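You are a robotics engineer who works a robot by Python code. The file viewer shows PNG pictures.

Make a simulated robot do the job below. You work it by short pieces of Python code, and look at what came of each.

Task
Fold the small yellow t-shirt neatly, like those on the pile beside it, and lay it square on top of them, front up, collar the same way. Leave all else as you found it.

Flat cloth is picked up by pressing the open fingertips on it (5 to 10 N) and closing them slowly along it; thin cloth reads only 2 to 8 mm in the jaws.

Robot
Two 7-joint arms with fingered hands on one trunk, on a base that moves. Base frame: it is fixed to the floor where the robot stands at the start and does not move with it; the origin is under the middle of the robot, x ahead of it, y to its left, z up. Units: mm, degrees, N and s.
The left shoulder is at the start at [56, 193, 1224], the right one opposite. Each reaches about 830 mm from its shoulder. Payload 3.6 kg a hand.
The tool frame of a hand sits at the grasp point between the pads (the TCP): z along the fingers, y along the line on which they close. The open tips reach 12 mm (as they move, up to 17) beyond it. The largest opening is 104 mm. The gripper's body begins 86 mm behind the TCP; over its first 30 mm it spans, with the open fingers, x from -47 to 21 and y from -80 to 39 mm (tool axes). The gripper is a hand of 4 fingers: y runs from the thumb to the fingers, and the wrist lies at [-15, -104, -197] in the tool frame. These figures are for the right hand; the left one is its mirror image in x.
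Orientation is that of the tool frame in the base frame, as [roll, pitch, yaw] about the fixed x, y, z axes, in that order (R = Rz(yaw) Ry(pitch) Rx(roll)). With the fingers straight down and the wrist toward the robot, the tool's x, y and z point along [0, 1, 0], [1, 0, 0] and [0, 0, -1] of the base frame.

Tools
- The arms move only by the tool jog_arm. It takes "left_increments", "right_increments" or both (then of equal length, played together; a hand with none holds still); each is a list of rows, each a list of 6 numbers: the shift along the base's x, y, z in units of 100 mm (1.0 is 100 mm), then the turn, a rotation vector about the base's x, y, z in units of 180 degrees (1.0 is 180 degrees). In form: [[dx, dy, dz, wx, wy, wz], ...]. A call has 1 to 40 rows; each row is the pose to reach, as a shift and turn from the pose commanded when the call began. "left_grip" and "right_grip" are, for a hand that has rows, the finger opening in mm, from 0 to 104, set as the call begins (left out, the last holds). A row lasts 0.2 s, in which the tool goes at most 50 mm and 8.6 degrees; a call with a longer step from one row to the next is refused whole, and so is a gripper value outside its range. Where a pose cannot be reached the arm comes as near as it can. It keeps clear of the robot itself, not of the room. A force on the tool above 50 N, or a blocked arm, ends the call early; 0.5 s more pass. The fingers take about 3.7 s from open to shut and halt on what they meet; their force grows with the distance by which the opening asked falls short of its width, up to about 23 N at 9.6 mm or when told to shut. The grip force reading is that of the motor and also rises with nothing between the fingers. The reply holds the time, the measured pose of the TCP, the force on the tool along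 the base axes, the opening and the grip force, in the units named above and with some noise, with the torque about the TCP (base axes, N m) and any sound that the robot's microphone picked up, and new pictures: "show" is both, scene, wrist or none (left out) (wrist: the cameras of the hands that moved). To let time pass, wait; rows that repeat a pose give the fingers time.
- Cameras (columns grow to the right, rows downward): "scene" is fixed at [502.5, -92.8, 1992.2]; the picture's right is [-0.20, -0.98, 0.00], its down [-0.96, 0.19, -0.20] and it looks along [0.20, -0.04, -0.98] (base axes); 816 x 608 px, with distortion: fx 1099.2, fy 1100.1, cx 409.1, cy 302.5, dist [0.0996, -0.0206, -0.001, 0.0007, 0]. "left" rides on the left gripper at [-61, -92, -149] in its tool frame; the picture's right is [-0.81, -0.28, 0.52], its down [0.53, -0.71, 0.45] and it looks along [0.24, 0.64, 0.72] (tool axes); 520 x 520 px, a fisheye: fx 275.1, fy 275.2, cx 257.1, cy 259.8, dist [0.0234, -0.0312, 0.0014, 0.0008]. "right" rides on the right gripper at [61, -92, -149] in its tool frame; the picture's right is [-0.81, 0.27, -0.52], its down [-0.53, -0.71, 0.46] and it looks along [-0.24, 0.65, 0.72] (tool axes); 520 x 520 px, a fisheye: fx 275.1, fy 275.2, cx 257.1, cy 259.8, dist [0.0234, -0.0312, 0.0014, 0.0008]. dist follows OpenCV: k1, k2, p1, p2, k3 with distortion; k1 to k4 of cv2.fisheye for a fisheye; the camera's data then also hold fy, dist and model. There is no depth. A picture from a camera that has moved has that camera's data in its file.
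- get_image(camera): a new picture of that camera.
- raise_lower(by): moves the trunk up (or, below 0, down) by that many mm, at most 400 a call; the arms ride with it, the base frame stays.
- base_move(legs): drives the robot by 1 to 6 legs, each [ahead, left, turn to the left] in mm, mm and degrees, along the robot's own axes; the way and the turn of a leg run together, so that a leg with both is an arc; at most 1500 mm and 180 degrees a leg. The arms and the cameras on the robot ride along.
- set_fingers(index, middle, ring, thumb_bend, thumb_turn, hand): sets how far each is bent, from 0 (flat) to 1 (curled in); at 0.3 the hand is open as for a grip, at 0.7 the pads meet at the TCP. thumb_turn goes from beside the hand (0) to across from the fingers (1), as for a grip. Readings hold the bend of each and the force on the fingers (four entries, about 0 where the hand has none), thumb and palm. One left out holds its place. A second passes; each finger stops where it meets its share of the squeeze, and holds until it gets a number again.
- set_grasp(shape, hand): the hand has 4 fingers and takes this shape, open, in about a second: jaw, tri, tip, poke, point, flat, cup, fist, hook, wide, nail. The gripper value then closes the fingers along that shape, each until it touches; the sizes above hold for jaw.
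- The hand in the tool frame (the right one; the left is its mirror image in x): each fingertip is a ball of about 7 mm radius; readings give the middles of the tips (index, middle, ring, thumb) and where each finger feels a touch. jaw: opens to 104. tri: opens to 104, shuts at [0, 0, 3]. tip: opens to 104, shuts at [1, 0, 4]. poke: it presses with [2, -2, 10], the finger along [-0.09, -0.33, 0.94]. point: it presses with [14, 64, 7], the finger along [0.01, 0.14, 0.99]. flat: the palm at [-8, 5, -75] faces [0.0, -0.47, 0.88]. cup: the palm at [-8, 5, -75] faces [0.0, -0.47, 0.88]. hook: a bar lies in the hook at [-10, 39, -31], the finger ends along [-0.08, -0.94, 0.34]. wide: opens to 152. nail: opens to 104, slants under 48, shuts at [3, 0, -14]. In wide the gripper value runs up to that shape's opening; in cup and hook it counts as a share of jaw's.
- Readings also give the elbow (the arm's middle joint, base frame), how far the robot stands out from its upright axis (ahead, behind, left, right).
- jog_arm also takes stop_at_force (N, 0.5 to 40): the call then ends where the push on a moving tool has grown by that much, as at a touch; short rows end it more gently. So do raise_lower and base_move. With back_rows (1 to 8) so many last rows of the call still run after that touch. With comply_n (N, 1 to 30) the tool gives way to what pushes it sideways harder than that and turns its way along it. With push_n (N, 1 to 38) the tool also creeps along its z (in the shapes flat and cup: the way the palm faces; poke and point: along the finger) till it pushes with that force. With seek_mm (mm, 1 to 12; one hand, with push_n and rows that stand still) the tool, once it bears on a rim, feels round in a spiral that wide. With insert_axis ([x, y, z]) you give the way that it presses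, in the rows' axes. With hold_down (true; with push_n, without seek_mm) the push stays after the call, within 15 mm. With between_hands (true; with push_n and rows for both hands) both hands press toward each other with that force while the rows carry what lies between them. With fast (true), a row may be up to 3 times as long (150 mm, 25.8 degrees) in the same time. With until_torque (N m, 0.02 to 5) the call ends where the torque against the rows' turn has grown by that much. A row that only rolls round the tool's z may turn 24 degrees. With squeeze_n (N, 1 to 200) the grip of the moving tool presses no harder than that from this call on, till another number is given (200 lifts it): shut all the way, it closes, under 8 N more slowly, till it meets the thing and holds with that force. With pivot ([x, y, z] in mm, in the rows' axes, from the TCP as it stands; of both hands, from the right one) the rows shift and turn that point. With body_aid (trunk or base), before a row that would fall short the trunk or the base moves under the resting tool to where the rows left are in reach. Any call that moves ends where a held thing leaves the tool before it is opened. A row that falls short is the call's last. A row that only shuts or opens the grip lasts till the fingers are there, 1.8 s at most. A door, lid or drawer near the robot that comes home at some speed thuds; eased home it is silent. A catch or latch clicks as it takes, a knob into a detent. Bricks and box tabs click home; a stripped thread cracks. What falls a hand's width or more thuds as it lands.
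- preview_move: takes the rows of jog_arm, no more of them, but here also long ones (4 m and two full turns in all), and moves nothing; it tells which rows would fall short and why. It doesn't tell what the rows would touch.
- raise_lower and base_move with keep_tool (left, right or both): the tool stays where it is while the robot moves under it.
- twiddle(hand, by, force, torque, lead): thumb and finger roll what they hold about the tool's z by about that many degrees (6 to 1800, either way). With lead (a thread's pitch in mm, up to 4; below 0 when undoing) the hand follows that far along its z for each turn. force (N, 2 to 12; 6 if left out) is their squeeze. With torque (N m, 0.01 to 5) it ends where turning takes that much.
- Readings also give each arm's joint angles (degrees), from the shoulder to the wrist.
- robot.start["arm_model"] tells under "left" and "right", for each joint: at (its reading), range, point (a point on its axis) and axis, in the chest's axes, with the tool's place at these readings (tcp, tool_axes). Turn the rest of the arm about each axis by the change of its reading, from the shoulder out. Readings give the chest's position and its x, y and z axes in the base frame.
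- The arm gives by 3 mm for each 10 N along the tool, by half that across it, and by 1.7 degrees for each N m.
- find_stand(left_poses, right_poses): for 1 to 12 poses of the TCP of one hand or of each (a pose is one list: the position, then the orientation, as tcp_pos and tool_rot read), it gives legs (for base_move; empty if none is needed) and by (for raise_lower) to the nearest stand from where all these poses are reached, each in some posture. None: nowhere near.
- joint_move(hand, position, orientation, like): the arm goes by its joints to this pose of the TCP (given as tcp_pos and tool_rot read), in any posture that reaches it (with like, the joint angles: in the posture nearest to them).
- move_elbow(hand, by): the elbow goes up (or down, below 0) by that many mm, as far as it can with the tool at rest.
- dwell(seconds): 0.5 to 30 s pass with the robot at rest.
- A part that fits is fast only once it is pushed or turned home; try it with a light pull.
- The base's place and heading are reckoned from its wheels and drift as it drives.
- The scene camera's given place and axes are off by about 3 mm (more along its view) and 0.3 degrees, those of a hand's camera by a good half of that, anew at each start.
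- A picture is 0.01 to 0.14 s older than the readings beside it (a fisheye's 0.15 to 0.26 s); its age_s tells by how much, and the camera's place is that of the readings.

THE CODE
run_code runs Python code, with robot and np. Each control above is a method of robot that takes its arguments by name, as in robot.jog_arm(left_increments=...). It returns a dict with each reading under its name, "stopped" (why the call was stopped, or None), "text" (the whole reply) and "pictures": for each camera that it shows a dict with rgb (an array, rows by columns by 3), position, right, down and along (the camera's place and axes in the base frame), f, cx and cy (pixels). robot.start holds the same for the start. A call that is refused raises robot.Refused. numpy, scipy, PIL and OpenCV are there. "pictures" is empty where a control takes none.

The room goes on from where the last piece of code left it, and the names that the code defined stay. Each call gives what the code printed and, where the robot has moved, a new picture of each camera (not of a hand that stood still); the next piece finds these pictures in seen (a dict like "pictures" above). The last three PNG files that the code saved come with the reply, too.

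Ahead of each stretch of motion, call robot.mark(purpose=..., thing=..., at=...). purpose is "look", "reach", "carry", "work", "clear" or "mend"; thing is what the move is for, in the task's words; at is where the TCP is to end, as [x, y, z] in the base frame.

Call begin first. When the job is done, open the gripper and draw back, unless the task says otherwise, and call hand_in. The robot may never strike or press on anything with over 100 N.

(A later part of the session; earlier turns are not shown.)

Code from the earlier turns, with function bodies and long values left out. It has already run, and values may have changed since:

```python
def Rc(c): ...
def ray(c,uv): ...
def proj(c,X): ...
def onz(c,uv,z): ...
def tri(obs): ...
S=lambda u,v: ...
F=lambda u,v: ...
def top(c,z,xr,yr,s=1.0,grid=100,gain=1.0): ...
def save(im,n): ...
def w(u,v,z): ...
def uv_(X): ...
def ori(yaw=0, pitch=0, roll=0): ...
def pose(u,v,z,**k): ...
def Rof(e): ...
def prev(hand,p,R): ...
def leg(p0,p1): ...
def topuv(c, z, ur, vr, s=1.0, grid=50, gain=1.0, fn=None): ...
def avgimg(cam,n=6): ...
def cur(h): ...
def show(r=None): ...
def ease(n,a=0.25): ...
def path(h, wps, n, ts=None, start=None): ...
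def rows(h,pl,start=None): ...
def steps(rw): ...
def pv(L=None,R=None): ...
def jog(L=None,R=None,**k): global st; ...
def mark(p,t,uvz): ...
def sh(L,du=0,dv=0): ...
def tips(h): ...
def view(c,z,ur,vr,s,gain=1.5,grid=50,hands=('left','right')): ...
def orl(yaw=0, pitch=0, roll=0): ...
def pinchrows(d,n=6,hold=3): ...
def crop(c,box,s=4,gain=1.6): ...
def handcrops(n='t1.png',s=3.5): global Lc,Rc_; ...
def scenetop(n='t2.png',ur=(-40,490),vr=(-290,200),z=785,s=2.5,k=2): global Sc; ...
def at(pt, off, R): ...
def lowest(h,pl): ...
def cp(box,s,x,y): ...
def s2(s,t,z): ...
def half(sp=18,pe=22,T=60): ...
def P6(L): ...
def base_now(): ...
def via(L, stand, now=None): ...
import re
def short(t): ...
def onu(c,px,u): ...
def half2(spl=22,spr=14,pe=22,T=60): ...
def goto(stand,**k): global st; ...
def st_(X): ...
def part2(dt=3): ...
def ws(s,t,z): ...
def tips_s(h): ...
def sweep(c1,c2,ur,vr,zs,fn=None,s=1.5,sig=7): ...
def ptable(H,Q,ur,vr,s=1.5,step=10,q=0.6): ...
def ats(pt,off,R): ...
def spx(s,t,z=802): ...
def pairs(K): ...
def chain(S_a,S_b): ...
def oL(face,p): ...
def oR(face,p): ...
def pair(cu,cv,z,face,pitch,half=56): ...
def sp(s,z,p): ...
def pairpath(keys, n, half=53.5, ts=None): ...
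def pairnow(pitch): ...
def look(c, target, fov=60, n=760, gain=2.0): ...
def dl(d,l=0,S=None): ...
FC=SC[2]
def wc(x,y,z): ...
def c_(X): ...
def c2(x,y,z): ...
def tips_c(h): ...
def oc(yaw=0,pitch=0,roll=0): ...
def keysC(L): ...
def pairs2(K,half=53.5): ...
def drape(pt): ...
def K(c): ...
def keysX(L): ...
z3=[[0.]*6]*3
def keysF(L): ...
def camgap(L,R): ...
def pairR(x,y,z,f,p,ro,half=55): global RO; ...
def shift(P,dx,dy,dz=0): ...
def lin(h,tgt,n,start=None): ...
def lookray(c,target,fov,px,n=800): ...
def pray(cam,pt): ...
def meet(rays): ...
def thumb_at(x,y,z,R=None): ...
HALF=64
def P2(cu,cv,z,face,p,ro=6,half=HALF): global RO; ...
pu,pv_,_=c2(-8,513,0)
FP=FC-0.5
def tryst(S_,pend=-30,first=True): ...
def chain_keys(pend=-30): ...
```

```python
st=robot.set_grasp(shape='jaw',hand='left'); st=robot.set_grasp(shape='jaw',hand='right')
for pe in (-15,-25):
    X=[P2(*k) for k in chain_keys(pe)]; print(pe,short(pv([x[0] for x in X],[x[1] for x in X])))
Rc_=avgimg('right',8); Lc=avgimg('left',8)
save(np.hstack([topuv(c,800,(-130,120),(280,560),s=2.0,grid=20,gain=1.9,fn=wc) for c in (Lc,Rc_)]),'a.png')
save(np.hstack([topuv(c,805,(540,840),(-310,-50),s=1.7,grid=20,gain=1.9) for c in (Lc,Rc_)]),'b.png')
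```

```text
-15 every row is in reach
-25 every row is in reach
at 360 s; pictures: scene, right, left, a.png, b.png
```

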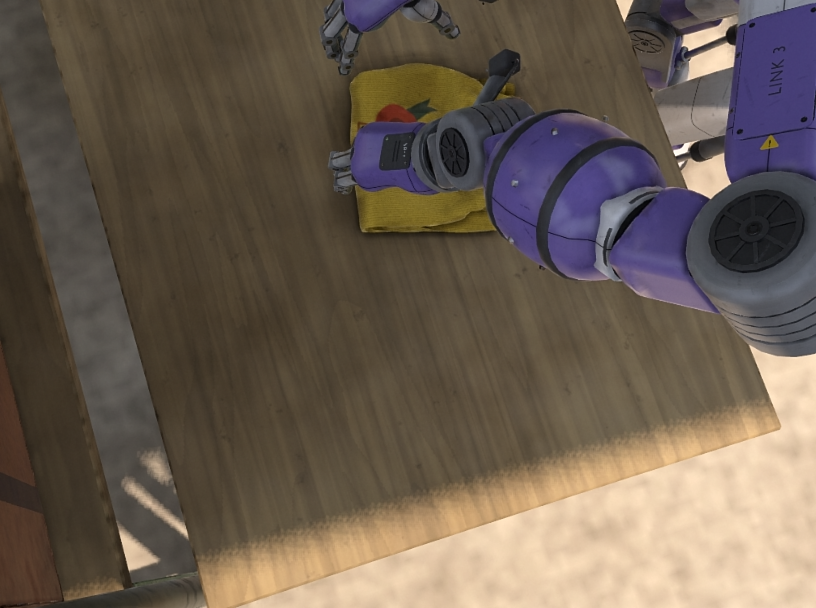

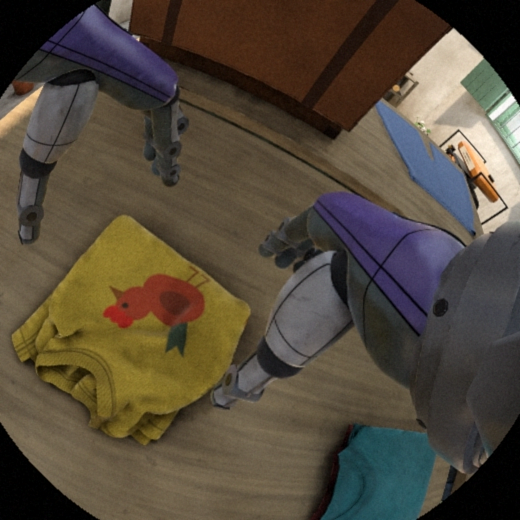

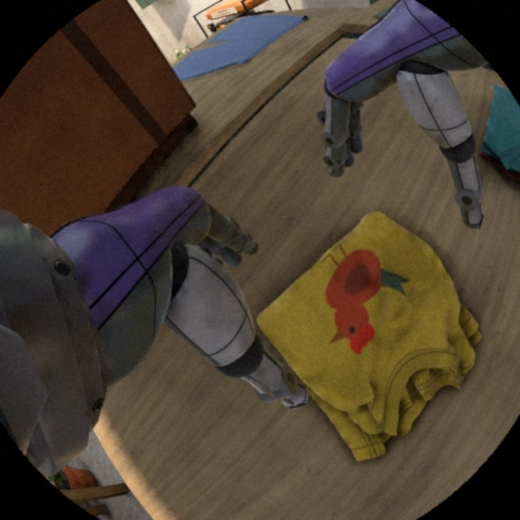

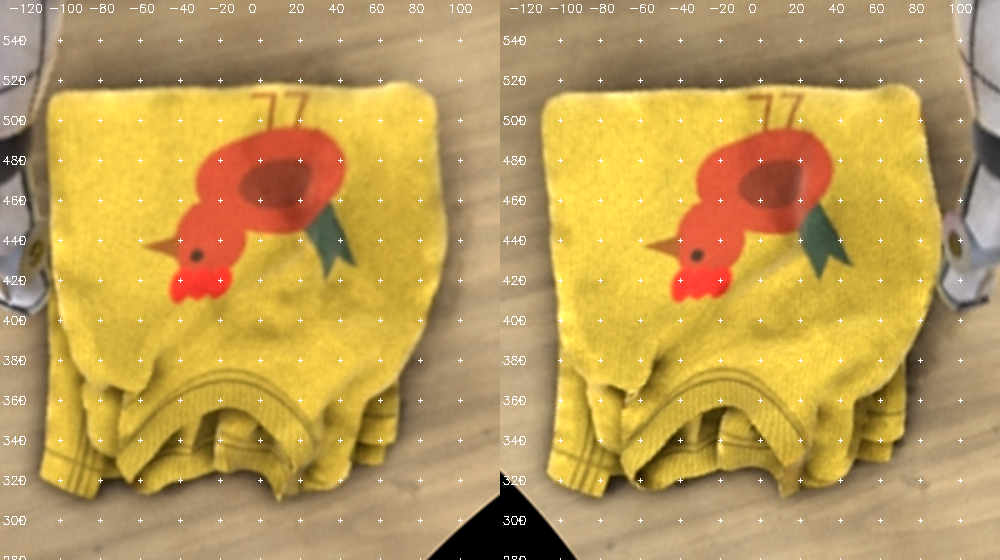

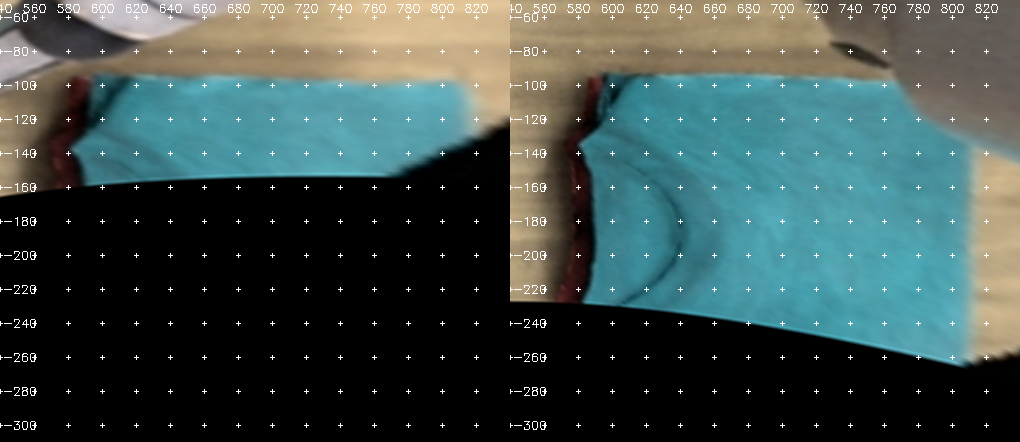

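```python
def PC(x,y,z,f=0.5,p=-10,ro=6,half=HALF): return P2(*c2(x,y,z),FC+f,p,ro,half)
A1=PC(-11,500,870); A2=PC(-11,511,832)
pL=path('left',[A1[0],A2[0]],12); pR=path('right',[A1[1],A2[1]],12)
jog(L=pL,R=pR,left_grip=38,right_grip=38); show()
print(tips_c('left').round(),tips_c('right').round())
Rc_=avgimg('right',4); Lc=avgimg('left',4)
save(np.vstack([topuv(c,798,(-130,120),(440,560),s=3.6,grid=20,gain=1.9,fn=wc) for c in (Lc,Rc_)]),'a.png')
```

```text
t 364.8 stopped None
left uvz [275.9  38.5 831.8] F [0.7, -0.5, -0.2] w 37.6 gf 0.0 ff [0.0, 0.0, 0.1, 0.0, 0.1, 0.0] 
   tips [[-6.1, 26.2, 4.6], [10.2, 26.1, 4.3], [27.9, 27.3, 0.6], [0.4, -26.6, 2.3]] 
   q [52.4, 94.1, -71.5, 115.4, 47.2, -29.0, 60.5] elb [  24. -123. 1228.]
right uvz [400.5   7.  832.2] F [-0.5, -0.4, 0.4] w 37.6 gf 0.1 ff [0.0, 0.1, 0.0, 0.0, 0.0, 0.0] 
   tips [[5.6, 26.0, 4.3], [-10.8, 26.0, 4.6], [-26.7, 27.2, -0.4], [0.4, -27.3, 4.0]] 
   q [82.8, -19.0, -92.3, 62.6, 42.4, -63.5, 57.9] elb [ 622. -279. 1085.]
  > left joints allow a turn about the tool's z of: [10.0, -140.0]
  > right joints allow a turn about the tool's z of: [10.0, -60.0]
  > stops so far: 1
[[-64. 533. 823.]
 [-80. 536. 822.]
 [-97. 542. 823.]
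 [-81. 484. 834.]] [[ 42. 535. 824.]
 [ 58. 537. 822.]
 [ 74. 542. 825.]
 [ 58. 484. 833.]]
at 365 s; pictures: scene, right, left, a.png
```

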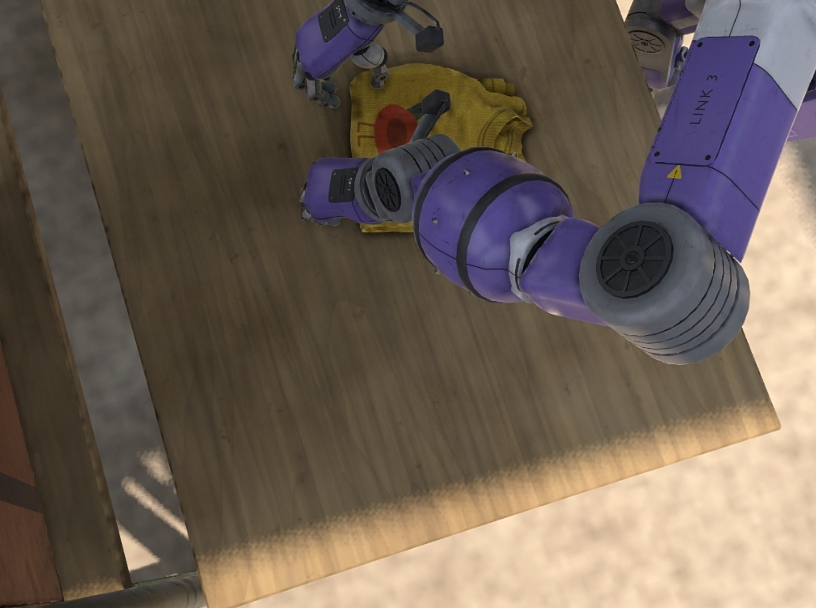

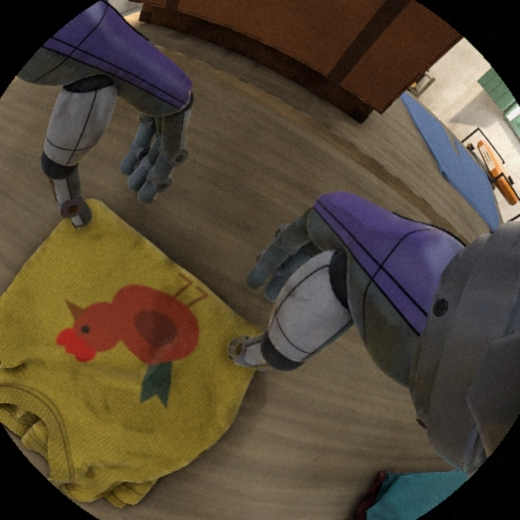

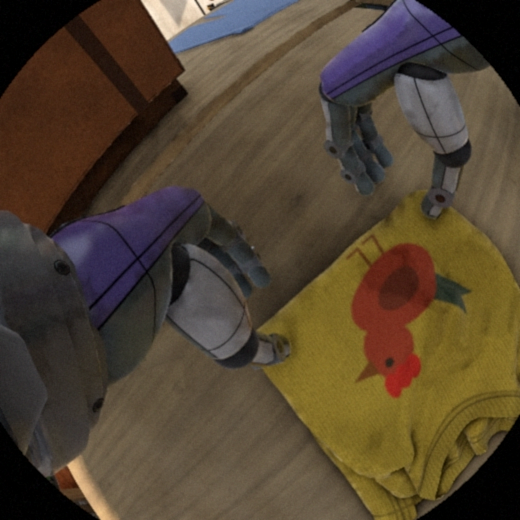

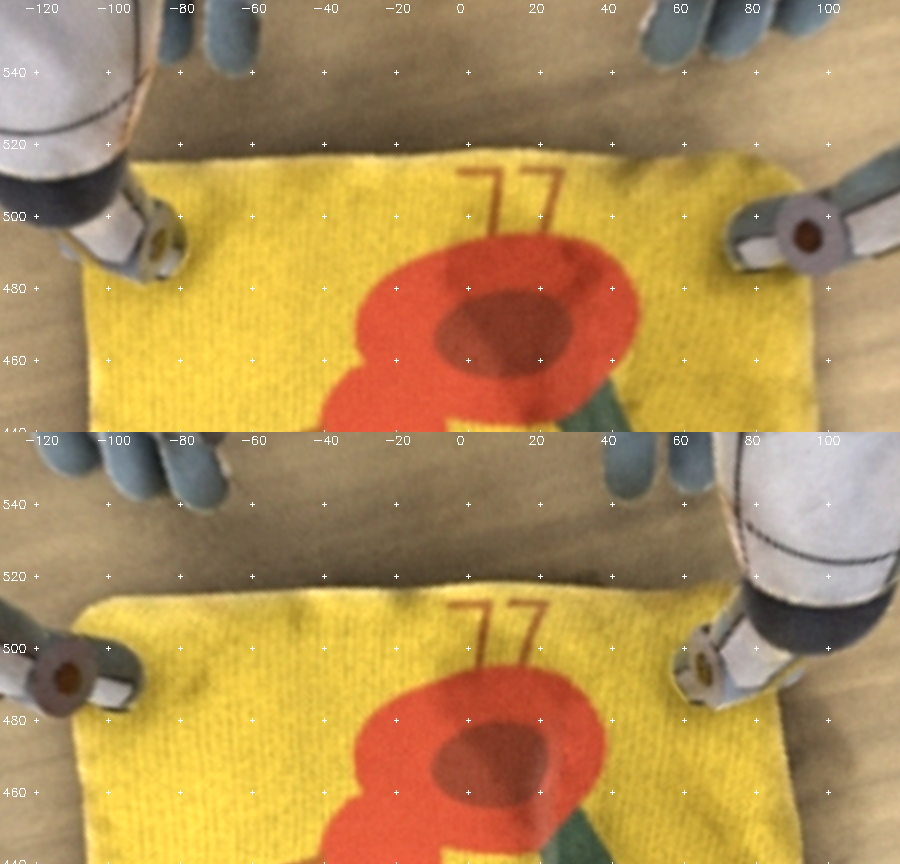

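```python
A3=PC(-11,510,795)
print(short(pv([A3[0]],[A3[1]])))
jog(L=path('left',[A3[0]],5),R=path('right',[A3[1]],5),stop_at_force=4); show()
st=robot.jog_arm(left_increments=z3[:2],right_increments=z3[:2],push_n=5)
st=robot.jog_arm(left_increments=pinchrows([0,0,0],6,3),right_increments=pinchrows([0,0,0],6,3),left_grip=0,right_grip=0,push_n=5); show()
Rc_=avgimg('right',3); Lc=avgimg('left',3)
save(look(Rc_,wc(-10,470,800),75,800,2.0),'b.png')
save(look(Lc,wc(-10,470,800),75,800,2.0),'a.png')
print(tips_c('left').round(),tips_c('right').round())
```

```text
every row is in reach
t 367.1 stopped stopped in row 5 (left hand): the force on the tool changed by as much as was asked; the commanded pose now lies on the row's line, as far along as the tool got
left uvz [277.1  38.5 796.7] F [-0.2, -0.7, 1.1] w 37.6 gf 0.0 ff [0.1, 0.9, 0.1, 0.1, 0.0, 0.1] 
   tips [[-6.1, 26.2, 4.6], [10.2, 26.1, 4.3], [27.9, 27.3, 0.6], [0.4, -26.6, 2.3]] 
   q [50.4, 89.3, -73.1, 111.1, 40.3, -27.7, 65.0] elb [  33. -115. 1203.]
right uvz [399.5   6.7 797.2] F [-0.6, -0.1, 2.4] w 37.8 gf 0.0 ff [0.0, 0.0, 0.1, 0.1, 0.0, 0.0] 
   tips [[5.6, 26.0, 4.3], [-10.8, 26.0, 4.6], [-26.7, 27.2, -0.4], [0.4, -27.3, 4.0]] 
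   q [79.0, -20.5, -93.8, 56.5, 40.4, -58.9, 56.2] elb [ 607. -284. 1071.]
  > left joints allow a turn about the tool's z of: [10.0, -140.0]
  > right joints allow a turn about the tool's z of: [10.0, -50.0]
  > stops so far: 1
  > stopped in row 5 (left hand): the force on the tool changed by as much as was asked; the commanded pose now lies on the row's line, as far along as the tool got
t 371.8 stopped None
left uvz [276.5  37.5 795.5] F [0.5, -0.5, 5.3] w 0.0 gf 23.0 ff [0.0, 0.1, 0.1, 0.0, 0.0, 0.0] 
   tips [[-6.9, 2.0, 4.3], [6.6, 2.3, 4.3], [28.8, -0.9, 0.5], [-0.9, -15.7, 3.2]] 
   q [50.2, 89.2, -73.1, 111.0, 40.0, -27.5, 65.3] elb [  33. -115. 1203.]
right uvz [399.6   6.3 798. ] F [-0.5, 0.5, 5.2] w 0.0 gf 22.7 ff [0.0, 0.0, 0.0, 0.0, 0.0, 0.1] 
   tips [[5.9, 1.7, 4.1], [-7.3, 2.0, 5.0], [-26.9, -0.5, 0.3], [1.4, -16.6, 2.7]] 
   q [79.0, -20.4, -93.7, 56.8, 40.3, -59.0, 56.3] elb [ 608. -284. 1071.]
  > left joints allow a turn about the tool's z of: [10.0, -140.0]
  > right joints allow a turn about the tool's z of: [10.0, -50.0]
  > stops so far: 1
[[ -67.  509.  792.]
 [ -80.  512.  790.]
 [-103.  514.  792.]
 [ -77.  493.  795.]] [[ 46. 510. 794.]
 [ 59. 513. 792.]
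 [ 79. 515. 795.]
 [ 54. 494. 798.]]
at 372 s; pictures: scene, right, left, b.png, a.png
```

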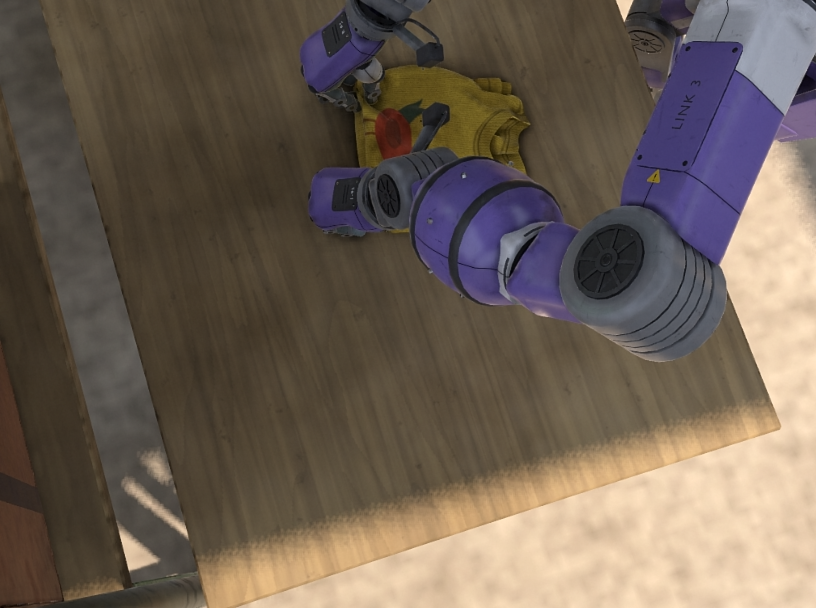

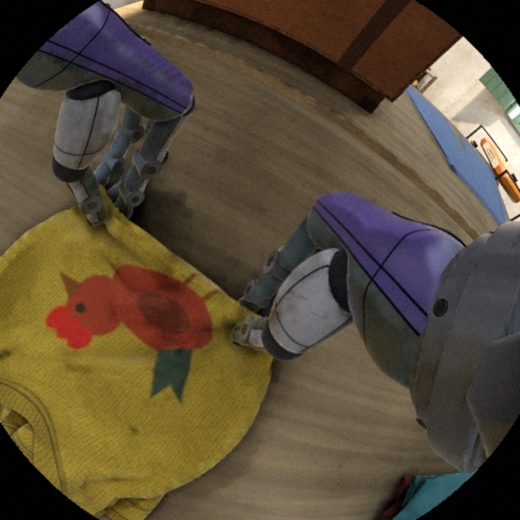

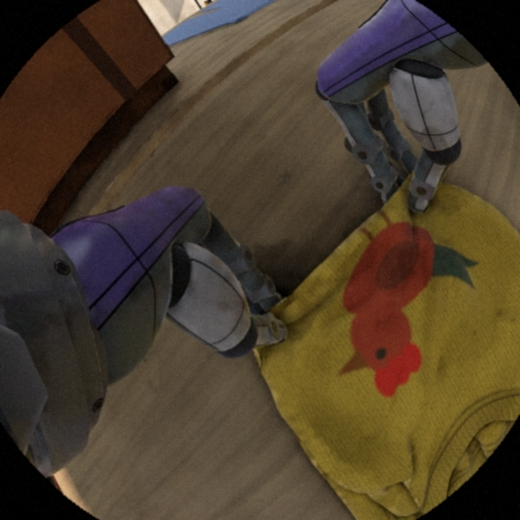

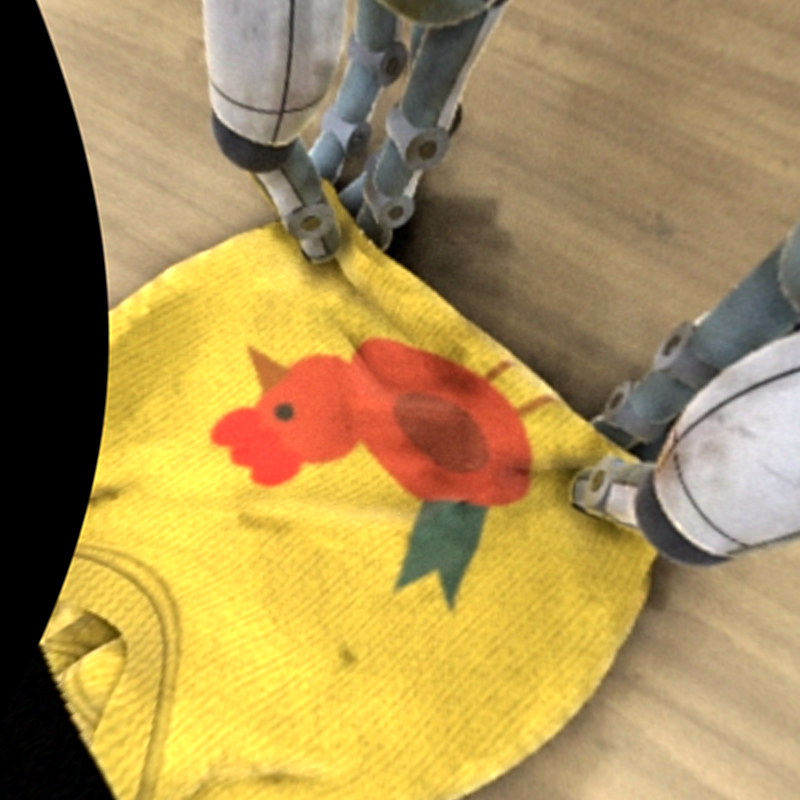

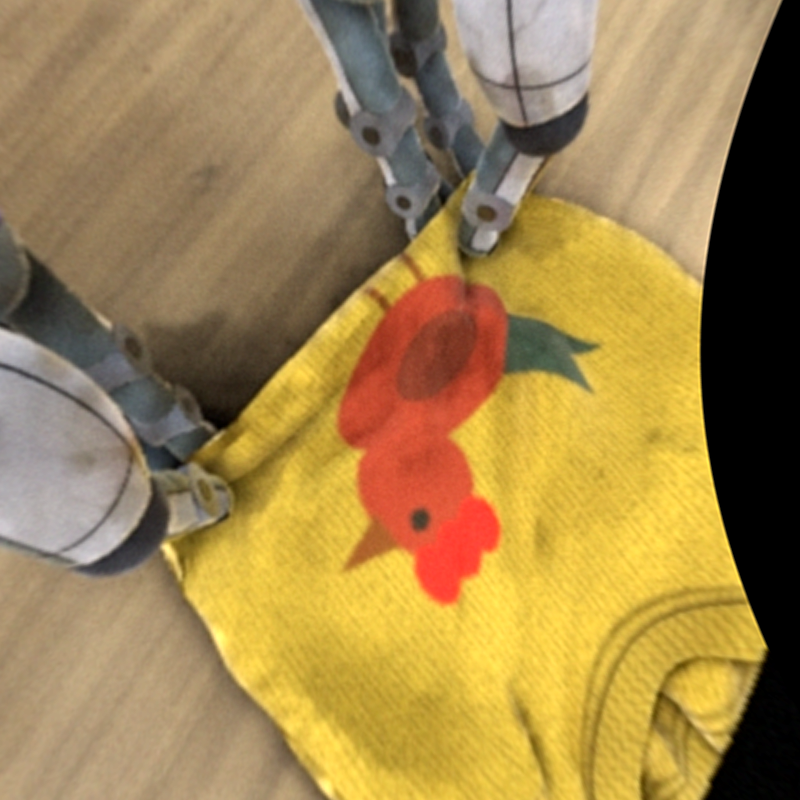

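```python
mark('carry','yellow t-shirt to the pile',(790,-186,824))
k0=pairnow(-10)
Kk=[k0,(*c2(-10,492,0)[:2],900,FC,-10),(*c2(0,474,0)[:2],1020,FC-3,-10),(430,-35,1045,55,-10),(505,-95,1045,28,-10)]
Lk,Rk=pairs2(Kk[1:],HALF); print(short(pv(Lk,Rk)))
pL,pR=pairpath(Kk,20,half=HALF)
print(steps(rows('left',pL)),steps(rows('right',pR)))
jog(L=pL,R=pR); show()
Rc_=avgimg('right',3); Lc=avgimg('left',3)
save(np.hstack([topuv(c,806,(540,840),(-310,-50),s=1.7,grid=20,gain=1.9) for c in (Lc,Rc_)]),'b.png')
save(np.hstack([look(c,w(505,-95,930),60,520,2.2) for c in (Lc,Rc_)]),'a.png')
```

```text
every row is in reach
(np.float64(35.7), np.float64(5.4)) (np.float64(35.9), np.float64(5.4))
t 376.4 stopped None
left uvz [ 475.4  -38.5 1043. ] F [1.0, -1.2, -0.5] w 0.0 gf 22.9 ff [0.0, 0.0, 0.0, 0.1, 0.0, 0.0] 
   tips [[-6.9, 2.0, 4.3], [5.7, 1.1, 4.3], [28.8, -0.9, 0.5], [-4.1, -16.3, 2.9]] 
   q [67.4, 59.9, -30.5, 125.3, 80.7, -89.2, 16.4] elb [ 141.  -54. 1127.]
right uvz [ 535.1 -151.5 1042.8] F [-0.9, 0.7, -0.6] w 0.0 gf 23.2 ff [0.1, 0.0, 0.1, 0.1, 0.0, 0.1] 
   tips [[5.9, 1.7, 4.1], [-6.9, 3.5, 6.2], [-26.9, -0.5, 0.3], [-2.5, -16.4, 2.5]] 
   q [118.7, 8.7, -90.2, 122.7, 71.0, -99.8, 128.7] elb [ 776. -318. 1263.]
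  > left joints allow a turn about the tool's z of: [190.0, -170.0]
  > right joints allow a turn about the tool's z of: [60.0, -270.0]
  > stops so far: 1
at 377 s; pictures: scene, right, left, b.png, a.png
```

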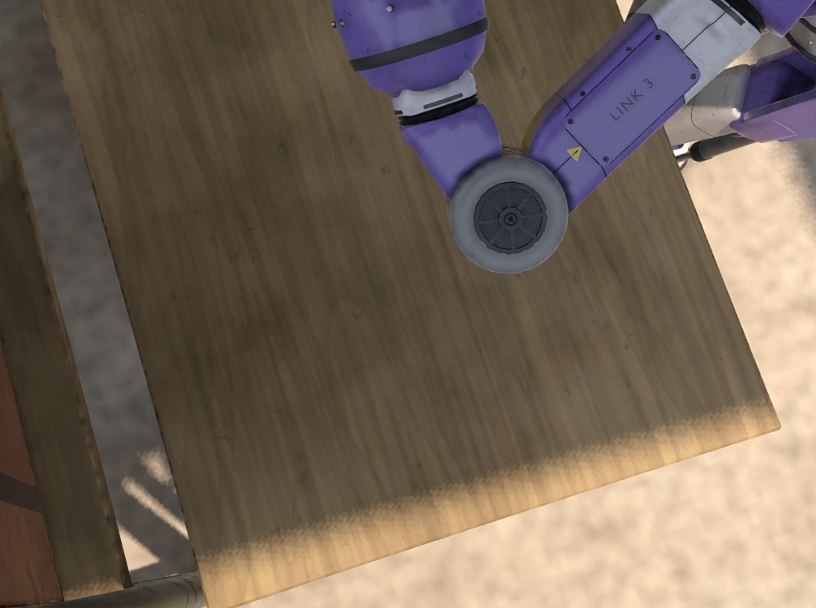

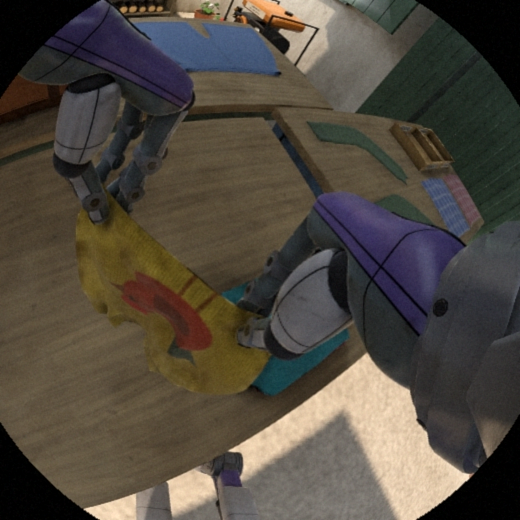

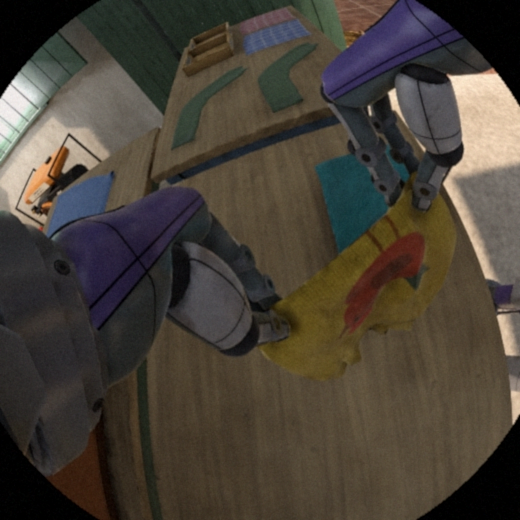

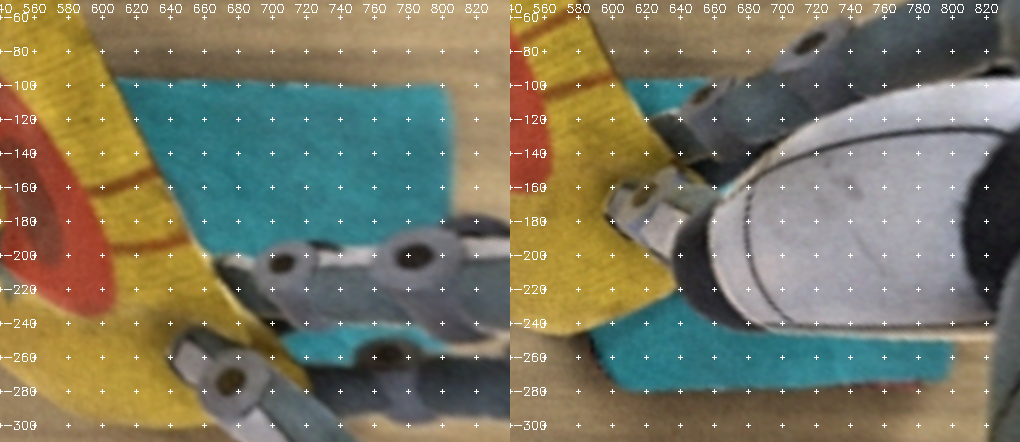

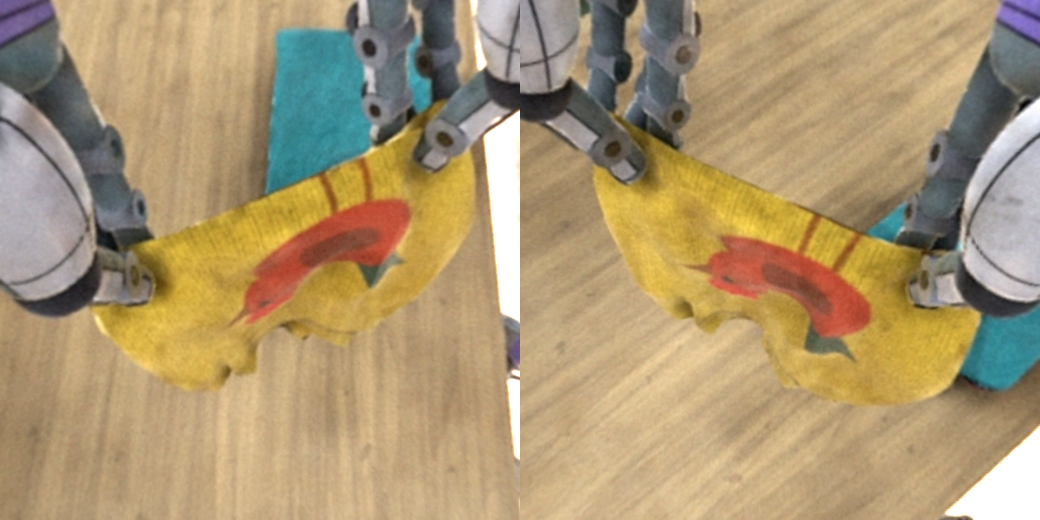

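```python
VC=-186.5
Kk=[pairnow(-10),(545,-165,1045,8,-10),(572,VC,1034,1,-10),(600,VC,1003,1,-10),(660,VC,948,1,-11),(738,VC,871,1,-16)]
Lk,Rk=pairs2(Kk[1:]+[(785,VC,824,1,-25)],HALF); print(short(pv(Lk,Rk)))
pL,pR=pairpath(Kk,26,half=HALF)
print(steps(rows('left',pL)),steps(rows('right',pR)))
print([tuple(uv_((a[0]+b[0])/2).round()) for a,b in zip(pL,pR)])
```

```text
every row is in reach
(np.float64(20.4), np.float64(3.4)) (np.float64(20.4), np.float64(3.4))
[(np.float64(506.0), np.float64(-97.0), np.float64(1043.0)), (np.float64(507.0), np.float64(-102.0), np.float64(1043.0)), (np.float64(510.0), np.float64(-109.0), np.float64(1044.0)), (np.float64(514.0), np.float64(-118.0), np.float64(1044.0)), (np.float64(519.0), np.float64(-128.0), np.float64(1045.0)), (np.float64(525.0), np.float64(-139.0), np.float64(1045.0)), (np.float64(532.0), np.float64(-149.0), np.float64(1045.0)), (np.float64(540.0), np.float64(-159.0), np.float64(1045.0)), (np.float64(548.0), np.float64(-168.0), np.float64(1045.0)), (np.float64(558.0), np.float64(-179.0), np.float64(1042.0)), (np.float64(568.0), np.float64(-186.0), np.float64(1036.0)), (np.float64(580.0), np.float64(-187.0), np.float64(1027.0)), (np.float64(593.0), np.float64(-186.0), np.float64(1011.0)), (np.float64(606.0), np.float64(-186.0), np.float64(997.0)), (np.float64(620.0), np.float64(-186.0), np.float64(984.0)), (np.float64(634.0), np.float64(-186.0), np.float64(971.0)), (np.float64(648.0), np.float64(-187.0), np.float64(959.0)), (np.float64(662.0), np.float64(-186.0), np.float64(946.0)), (np.float64(676.0), np.float64(-186.0), np.float64(933.0)), (np.float64(689.0), np.float64(-186.0), np.float64(920.0)), (np.float64(702.0), np.float64(-186.0), np.float64(907.0)), (np.float64(714.0), np.float64(-187.0), np.float64(896.0)),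 (np.float64(724.0), np.float64(-187.0), np.float64(885.0)), (np.float64(731.0), np.float64(-186.0), np.float64(878.0)), (np.float64(736.0), np.float64(-186.0), np.float64(873.0)), (np.float64(738.0), np.float64(-186.0), np.float64(871.0))]
at 377 s; pictures: scene
```

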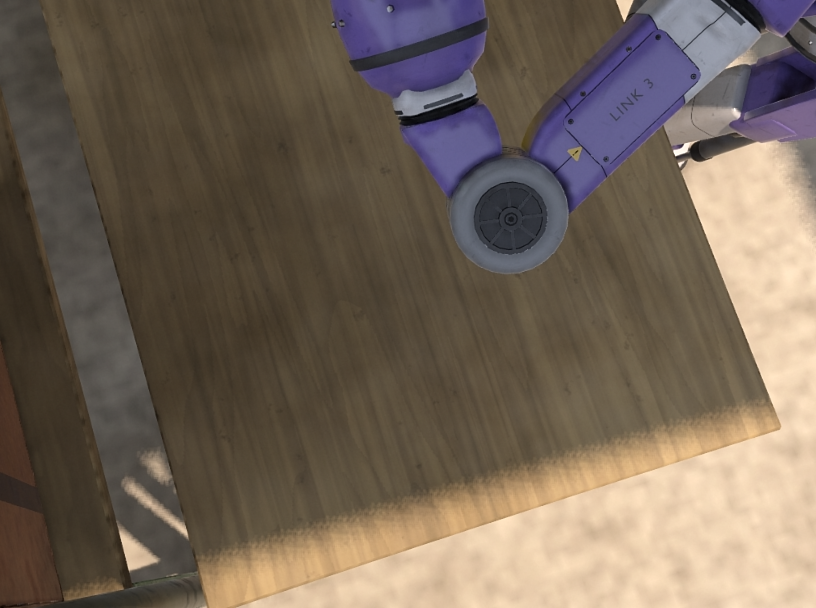

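```python
jog(L=pL,R=pR); show()
Rc_=avgimg('right',4); Lc=avgimg('left',4)
save(np.hstack([topuv(c,818,(540,840),(-320,-50),s=1.7,grid=20,gain=1.9) for c in (Lc,Rc_)]),'b.png')
save(look(Lc,w(665,-186,820),80,800,2.0),'a.png')
save(look(Rc_,w(665,-186,820),80,800,2.0),'c.png')
```

```text
t 382.7 stopped None
left uvz [ 736.1 -122.5  870.8] F [0.7, -1.5, -0.1] w 0.0 gf 23.7 ff [0.0, 0.1, 0.0, 0.0, 0.0, 0.0] 
   tips [[-6.9, 2.0, 4.3], [5.7, 1.1, 4.3], [28.8, -0.9, 0.5], [-4.7, -14.8, 3.1]] 
   q [77.2, 8.6, -60.8, 74.3, 59.1, -79.2, -8.9] elb [ 410.  -99. 1059.]
right uvz [ 739.3 -250.1  871.5] F [-0.8, 0.5, -0.2] w 0.0 gf 22.7 ff [0.0, 0.1, 0.1, 0.1, 0.0, 0.0] 
   tips [[6.3, 0.3, 3.3], [-6.5, 4.2, 6.3], [-26.9, -0.5, 0.3], [-4.9, -15.6, 3.5]] 
   q [110.9, 45.2, -118.8, 127.1, 49.6, -77.3, 135.9] elb [ 881. -487. 1207.]
  > left joints allow a turn about the tool's z of: [50.0, -50.0]
  > right joints allow a turn about the tool's z of: [60.0, -80.0]
  > stops so far: 1
at 383 s; pictures: scene, right, left, b.png, a.png, c.png
```

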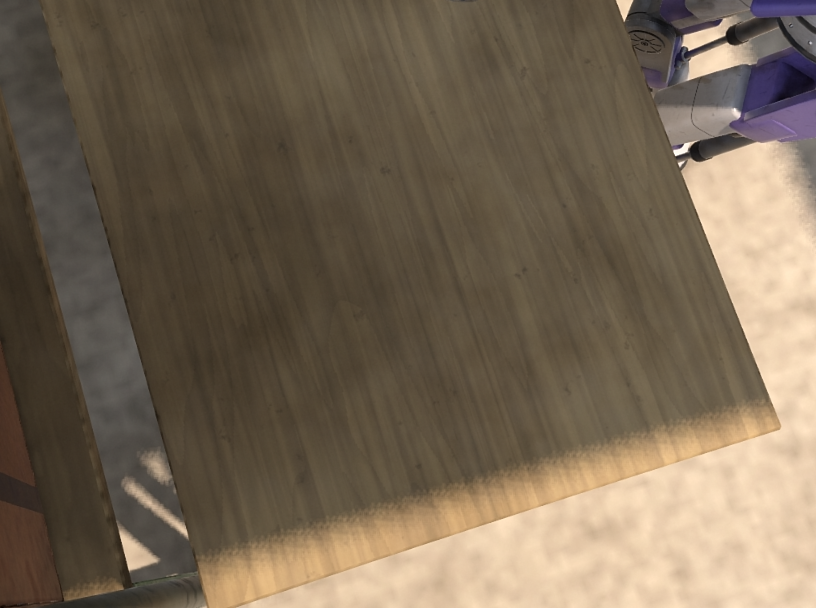

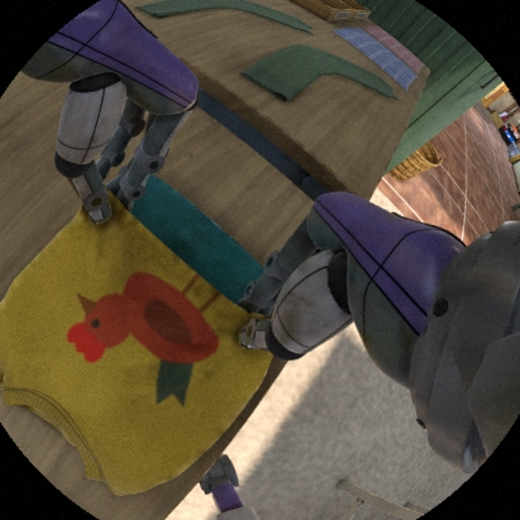

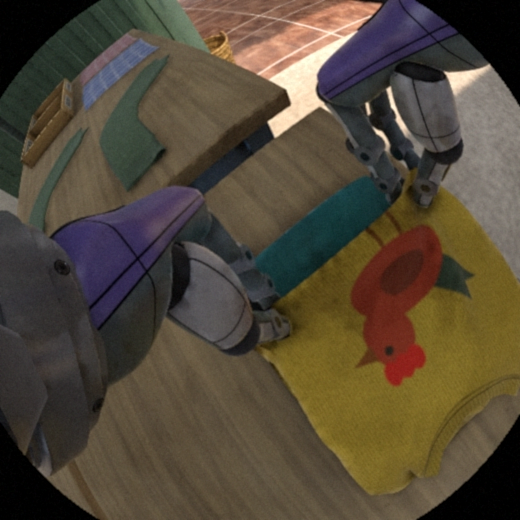

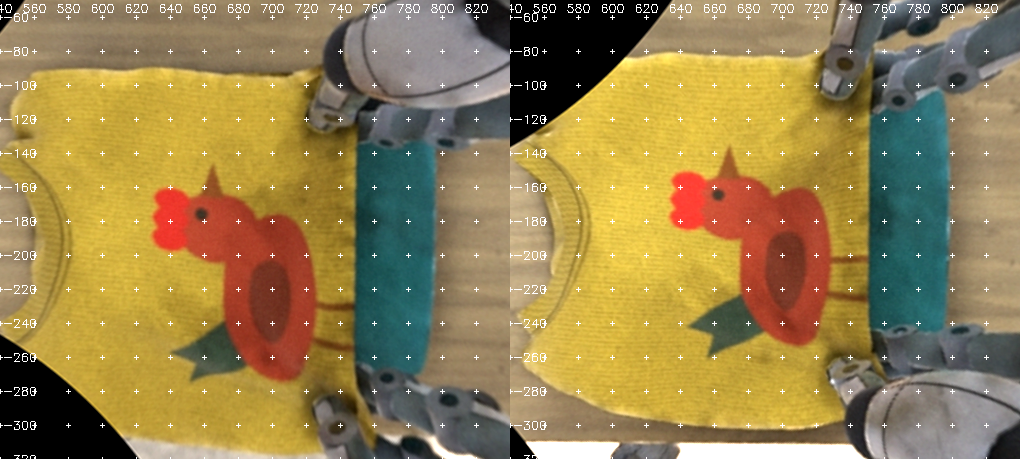

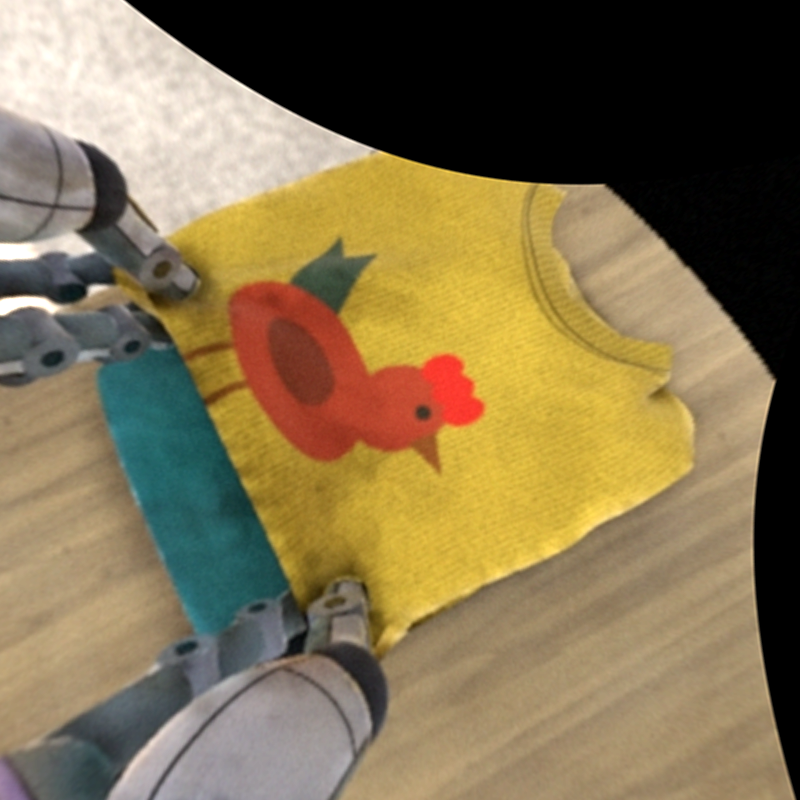

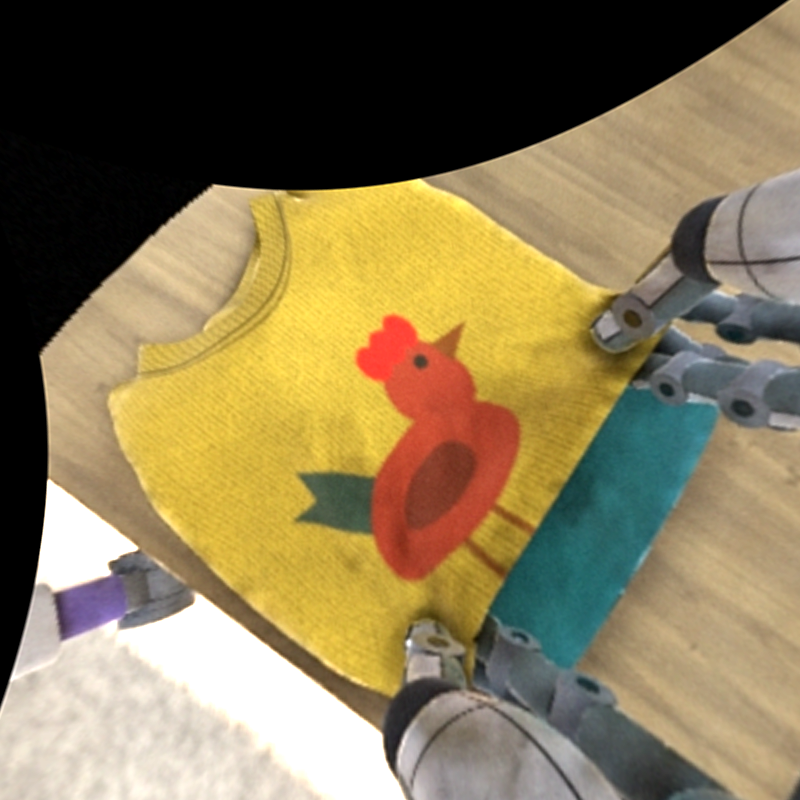

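```python
Rc_=avgimg('right',8); Lc=avgimg('left',8)
print(uv_(Lc['position']).round(),uv_(Rc_['position']).round())
ur=(540,820); vr=(-300,-70)
H,Q=sweep(Rc_,Lc,ur,vr,list(range(782,890,2)),sig=8)
ptable(H,Q,ur,vr,step=15,q=0.5)
for nm,z in (('a.png',835),('b.png',850)):
    save(np.hstack([topuv(c,z,(540,820),(-310,-60),s=1.8,grid=20,gain=1.9) for c in (Lc,Rc_)]),nm)
```

```text
[ 681. -157. 1045.] [ 685. -215. 1045.]
      555  570  585  600  615  630  645  660  675  690  705  720  735  750  765  780  795  810
 -85    .    .    .    .    .    .    .    .    .    .    .    .    .    .    .    .    .    .
-100    .    .    .    .    .    .  848  850  854  856  856    .    .    .    .    .    .  850
-115    .    .    .    .    .    .  852  852  854  858  858    .    .    .    .    .    .    .
-130    .    .    .    .    .    .    .    .    .    .    .    .    .    .  782    .    .    .
-145    .    .    .    .    .    .    .    .    .    .    .    .    .  788  782    .    .  840
-160    .    .    .  864    .    .    .    .    .    .    .    .    .  788  782  830    .  782
-175    .    .    .    .    .    .    .    .    .    .    .    .    .    .  830    .    .  782
-190    .    .    .    .    .    .    .  864  862    .    .    .    .    .  782    .    .  888
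-205  858    .    .    .    .    .    .    .    .    .    .    .    .    .  782    .  862  862
-220    .    .    .    .    .    .    .  864    .    .  842  842  838    .  788    .  850    .
-235    .  826    .    .    .    .    .  866  868    .    .  838    .    .    .    .  842    .
-250    .    .    .    .    .    .    .    .  866    .    .    .    .    .    .    .    .    .
-265    .    .    .    .    .    .    .    .    .    .    .    .    .    .    .    .    .    .
-280    .    .    .    .    .    .    .    .    .    .    .    .    .    .    .    .    .    .
-295    .  786    .    .    .    .    .    .    .    .  846    .    .    .    .    .    .    .
at 383 s; pictures: a.png, b.png
```

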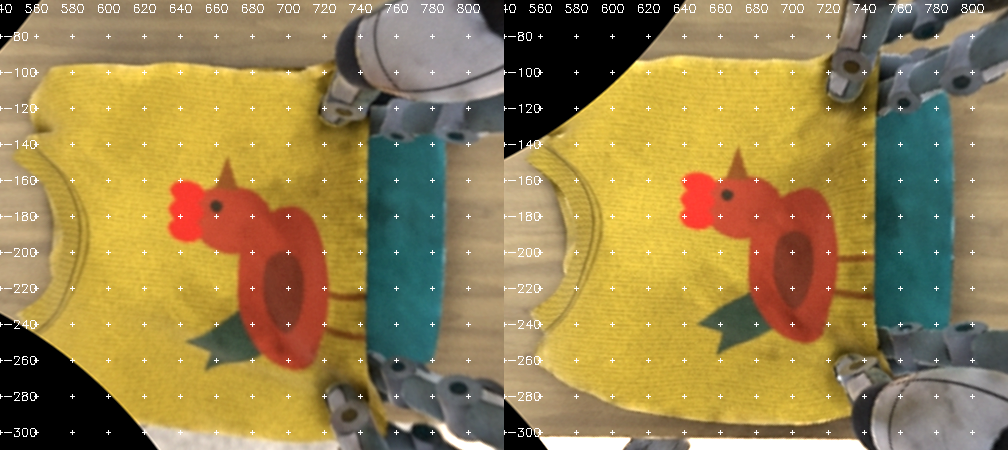

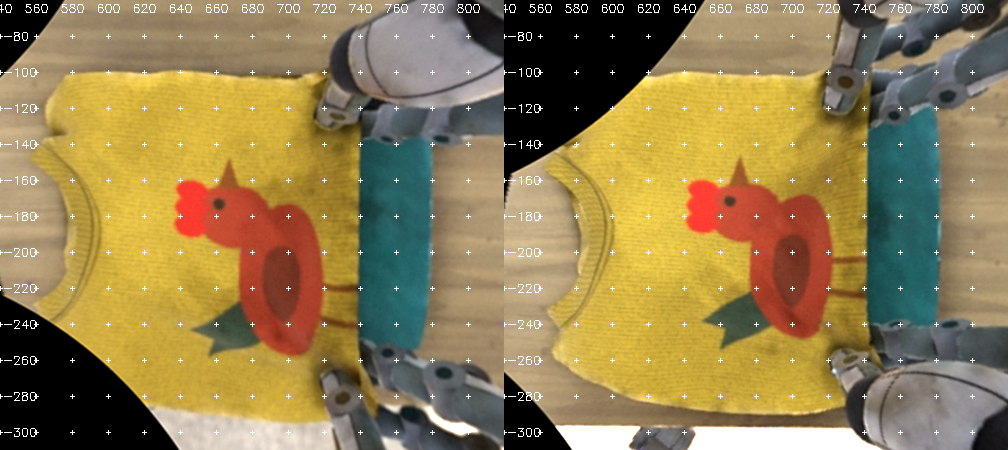

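```python
Kk=[pairnow(-16),(766,VC+1,858,1,-20),(786,VC+2,826,1,-25)]
pL,pR=pairpath(Kk,9,half=HALF)
jog(L=pL,R=pR); show()
Rc_=avgimg('right',8); Lc=avgimg('left',8)
print(uv_(Lc['position']).round(),uv_(Rc_['position']).round())
ur=(580,820); vr=(-300,-70)
H,Q=sweep(Rc_,Lc,ur,vr,list(range(782,890,2)),sig=8)
ptable(H,Q,ur,vr,step=15,q=0.5)
save(np.hstack([topuv(c,830,(550,830),(-320,-60),s=1.8,grid=20,gain=1.9) for c in (Lc,Rc_)]),'b.png')
```

```text
t 385.0 stopped None
left uvz [ 784.6 -121.1  831.8] F [-0.8, -0.1, 12.6] w 0.0 gf 23.4 ff [0.0, 0.1, 0.0, 0.1, 0.0, 0.0] 
   tips [[-6.9, 2.0, 4.3], [7.9, 0.8, 3.8], [28.8, -0.9, 0.5], [-4.7, -14.8, 3.1]] 
   q [88.2, -12.6, -73.1, 30.9, 68.5, -71.7, -21.6] elb [ 510. -159. 1113.]
right uvz [ 786.5 -248.   832. ] F [-1.6, -1.9, 17.3] w 0.0 gf 23.4 ff [0.0, 4.2, 0.0, 0.1, 0.0, 0.1] 
   tips [[5.8, -1.4, 3.4], [-6.5, 2.6, 4.9], [-26.9, -0.5, 0.3], [-3.9, -15.4, 2.9]] 
   q [107.7, 50.1, -118.8, 111.9, 59.3, -61.1, 117.6] elb [ 884. -514. 1196.]
  > left joints allow a turn about the tool's z of: [0.0, -40.0]
  > right joints allow a turn about the tool's z of: [130.0, -60.0]
  > stops so far: 1
[ 758. -162. 1010.] [ 762. -207. 1011.]
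      595  610  625  640  655  670  685  700  715  730  745  760  775  790  805
 -85    .    .    .    .    .    .    .    .    .  842  838    .    .    .    .
-100    .    .    .    .    .    .    .    .  842  842  836  882    .    .    .
-115    .    .    .    .    .    .    .  844  844  842  838  826    .  832    .
-130    .    .    .    .    .    .    .    .    .    .    .    .    .  834    .
-145    .    .    .    .    .    .    .  808    .    .    .    .  810  782  862
-160    .    .    .    .    .    .    .    .    .    .  842    .  792  782  844
-175    .    .    .    .    .    .    .    .    .    .  846  854  808  782    .
-190  842    .    .    .    .    .    .  854  858    .  850    .  810  782  782
-205    .    .    .    .    .    .    .    .    .  814    .    .    .  782  806
-220    .  818  820    .    .    .    .    .  852    .    .  792  788  782  802
-235    .    .    .    .    .    .    .  856  854  858  860  848  786  782    .
-250    .    .    .    .    .    .    .    .  852  856  858  886    .  782    .
-265    .    .    .    .    .    .    .    .    .    .    .    .    .    .    .
-280    .    .    .    .    .    .    .    .    .  854    .    .    .    .    .
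-295    .    .    .    .    .    .    .    .    .  840    .    .    .    .    .
at 386 s; pictures: scene, right, left, b.png
```

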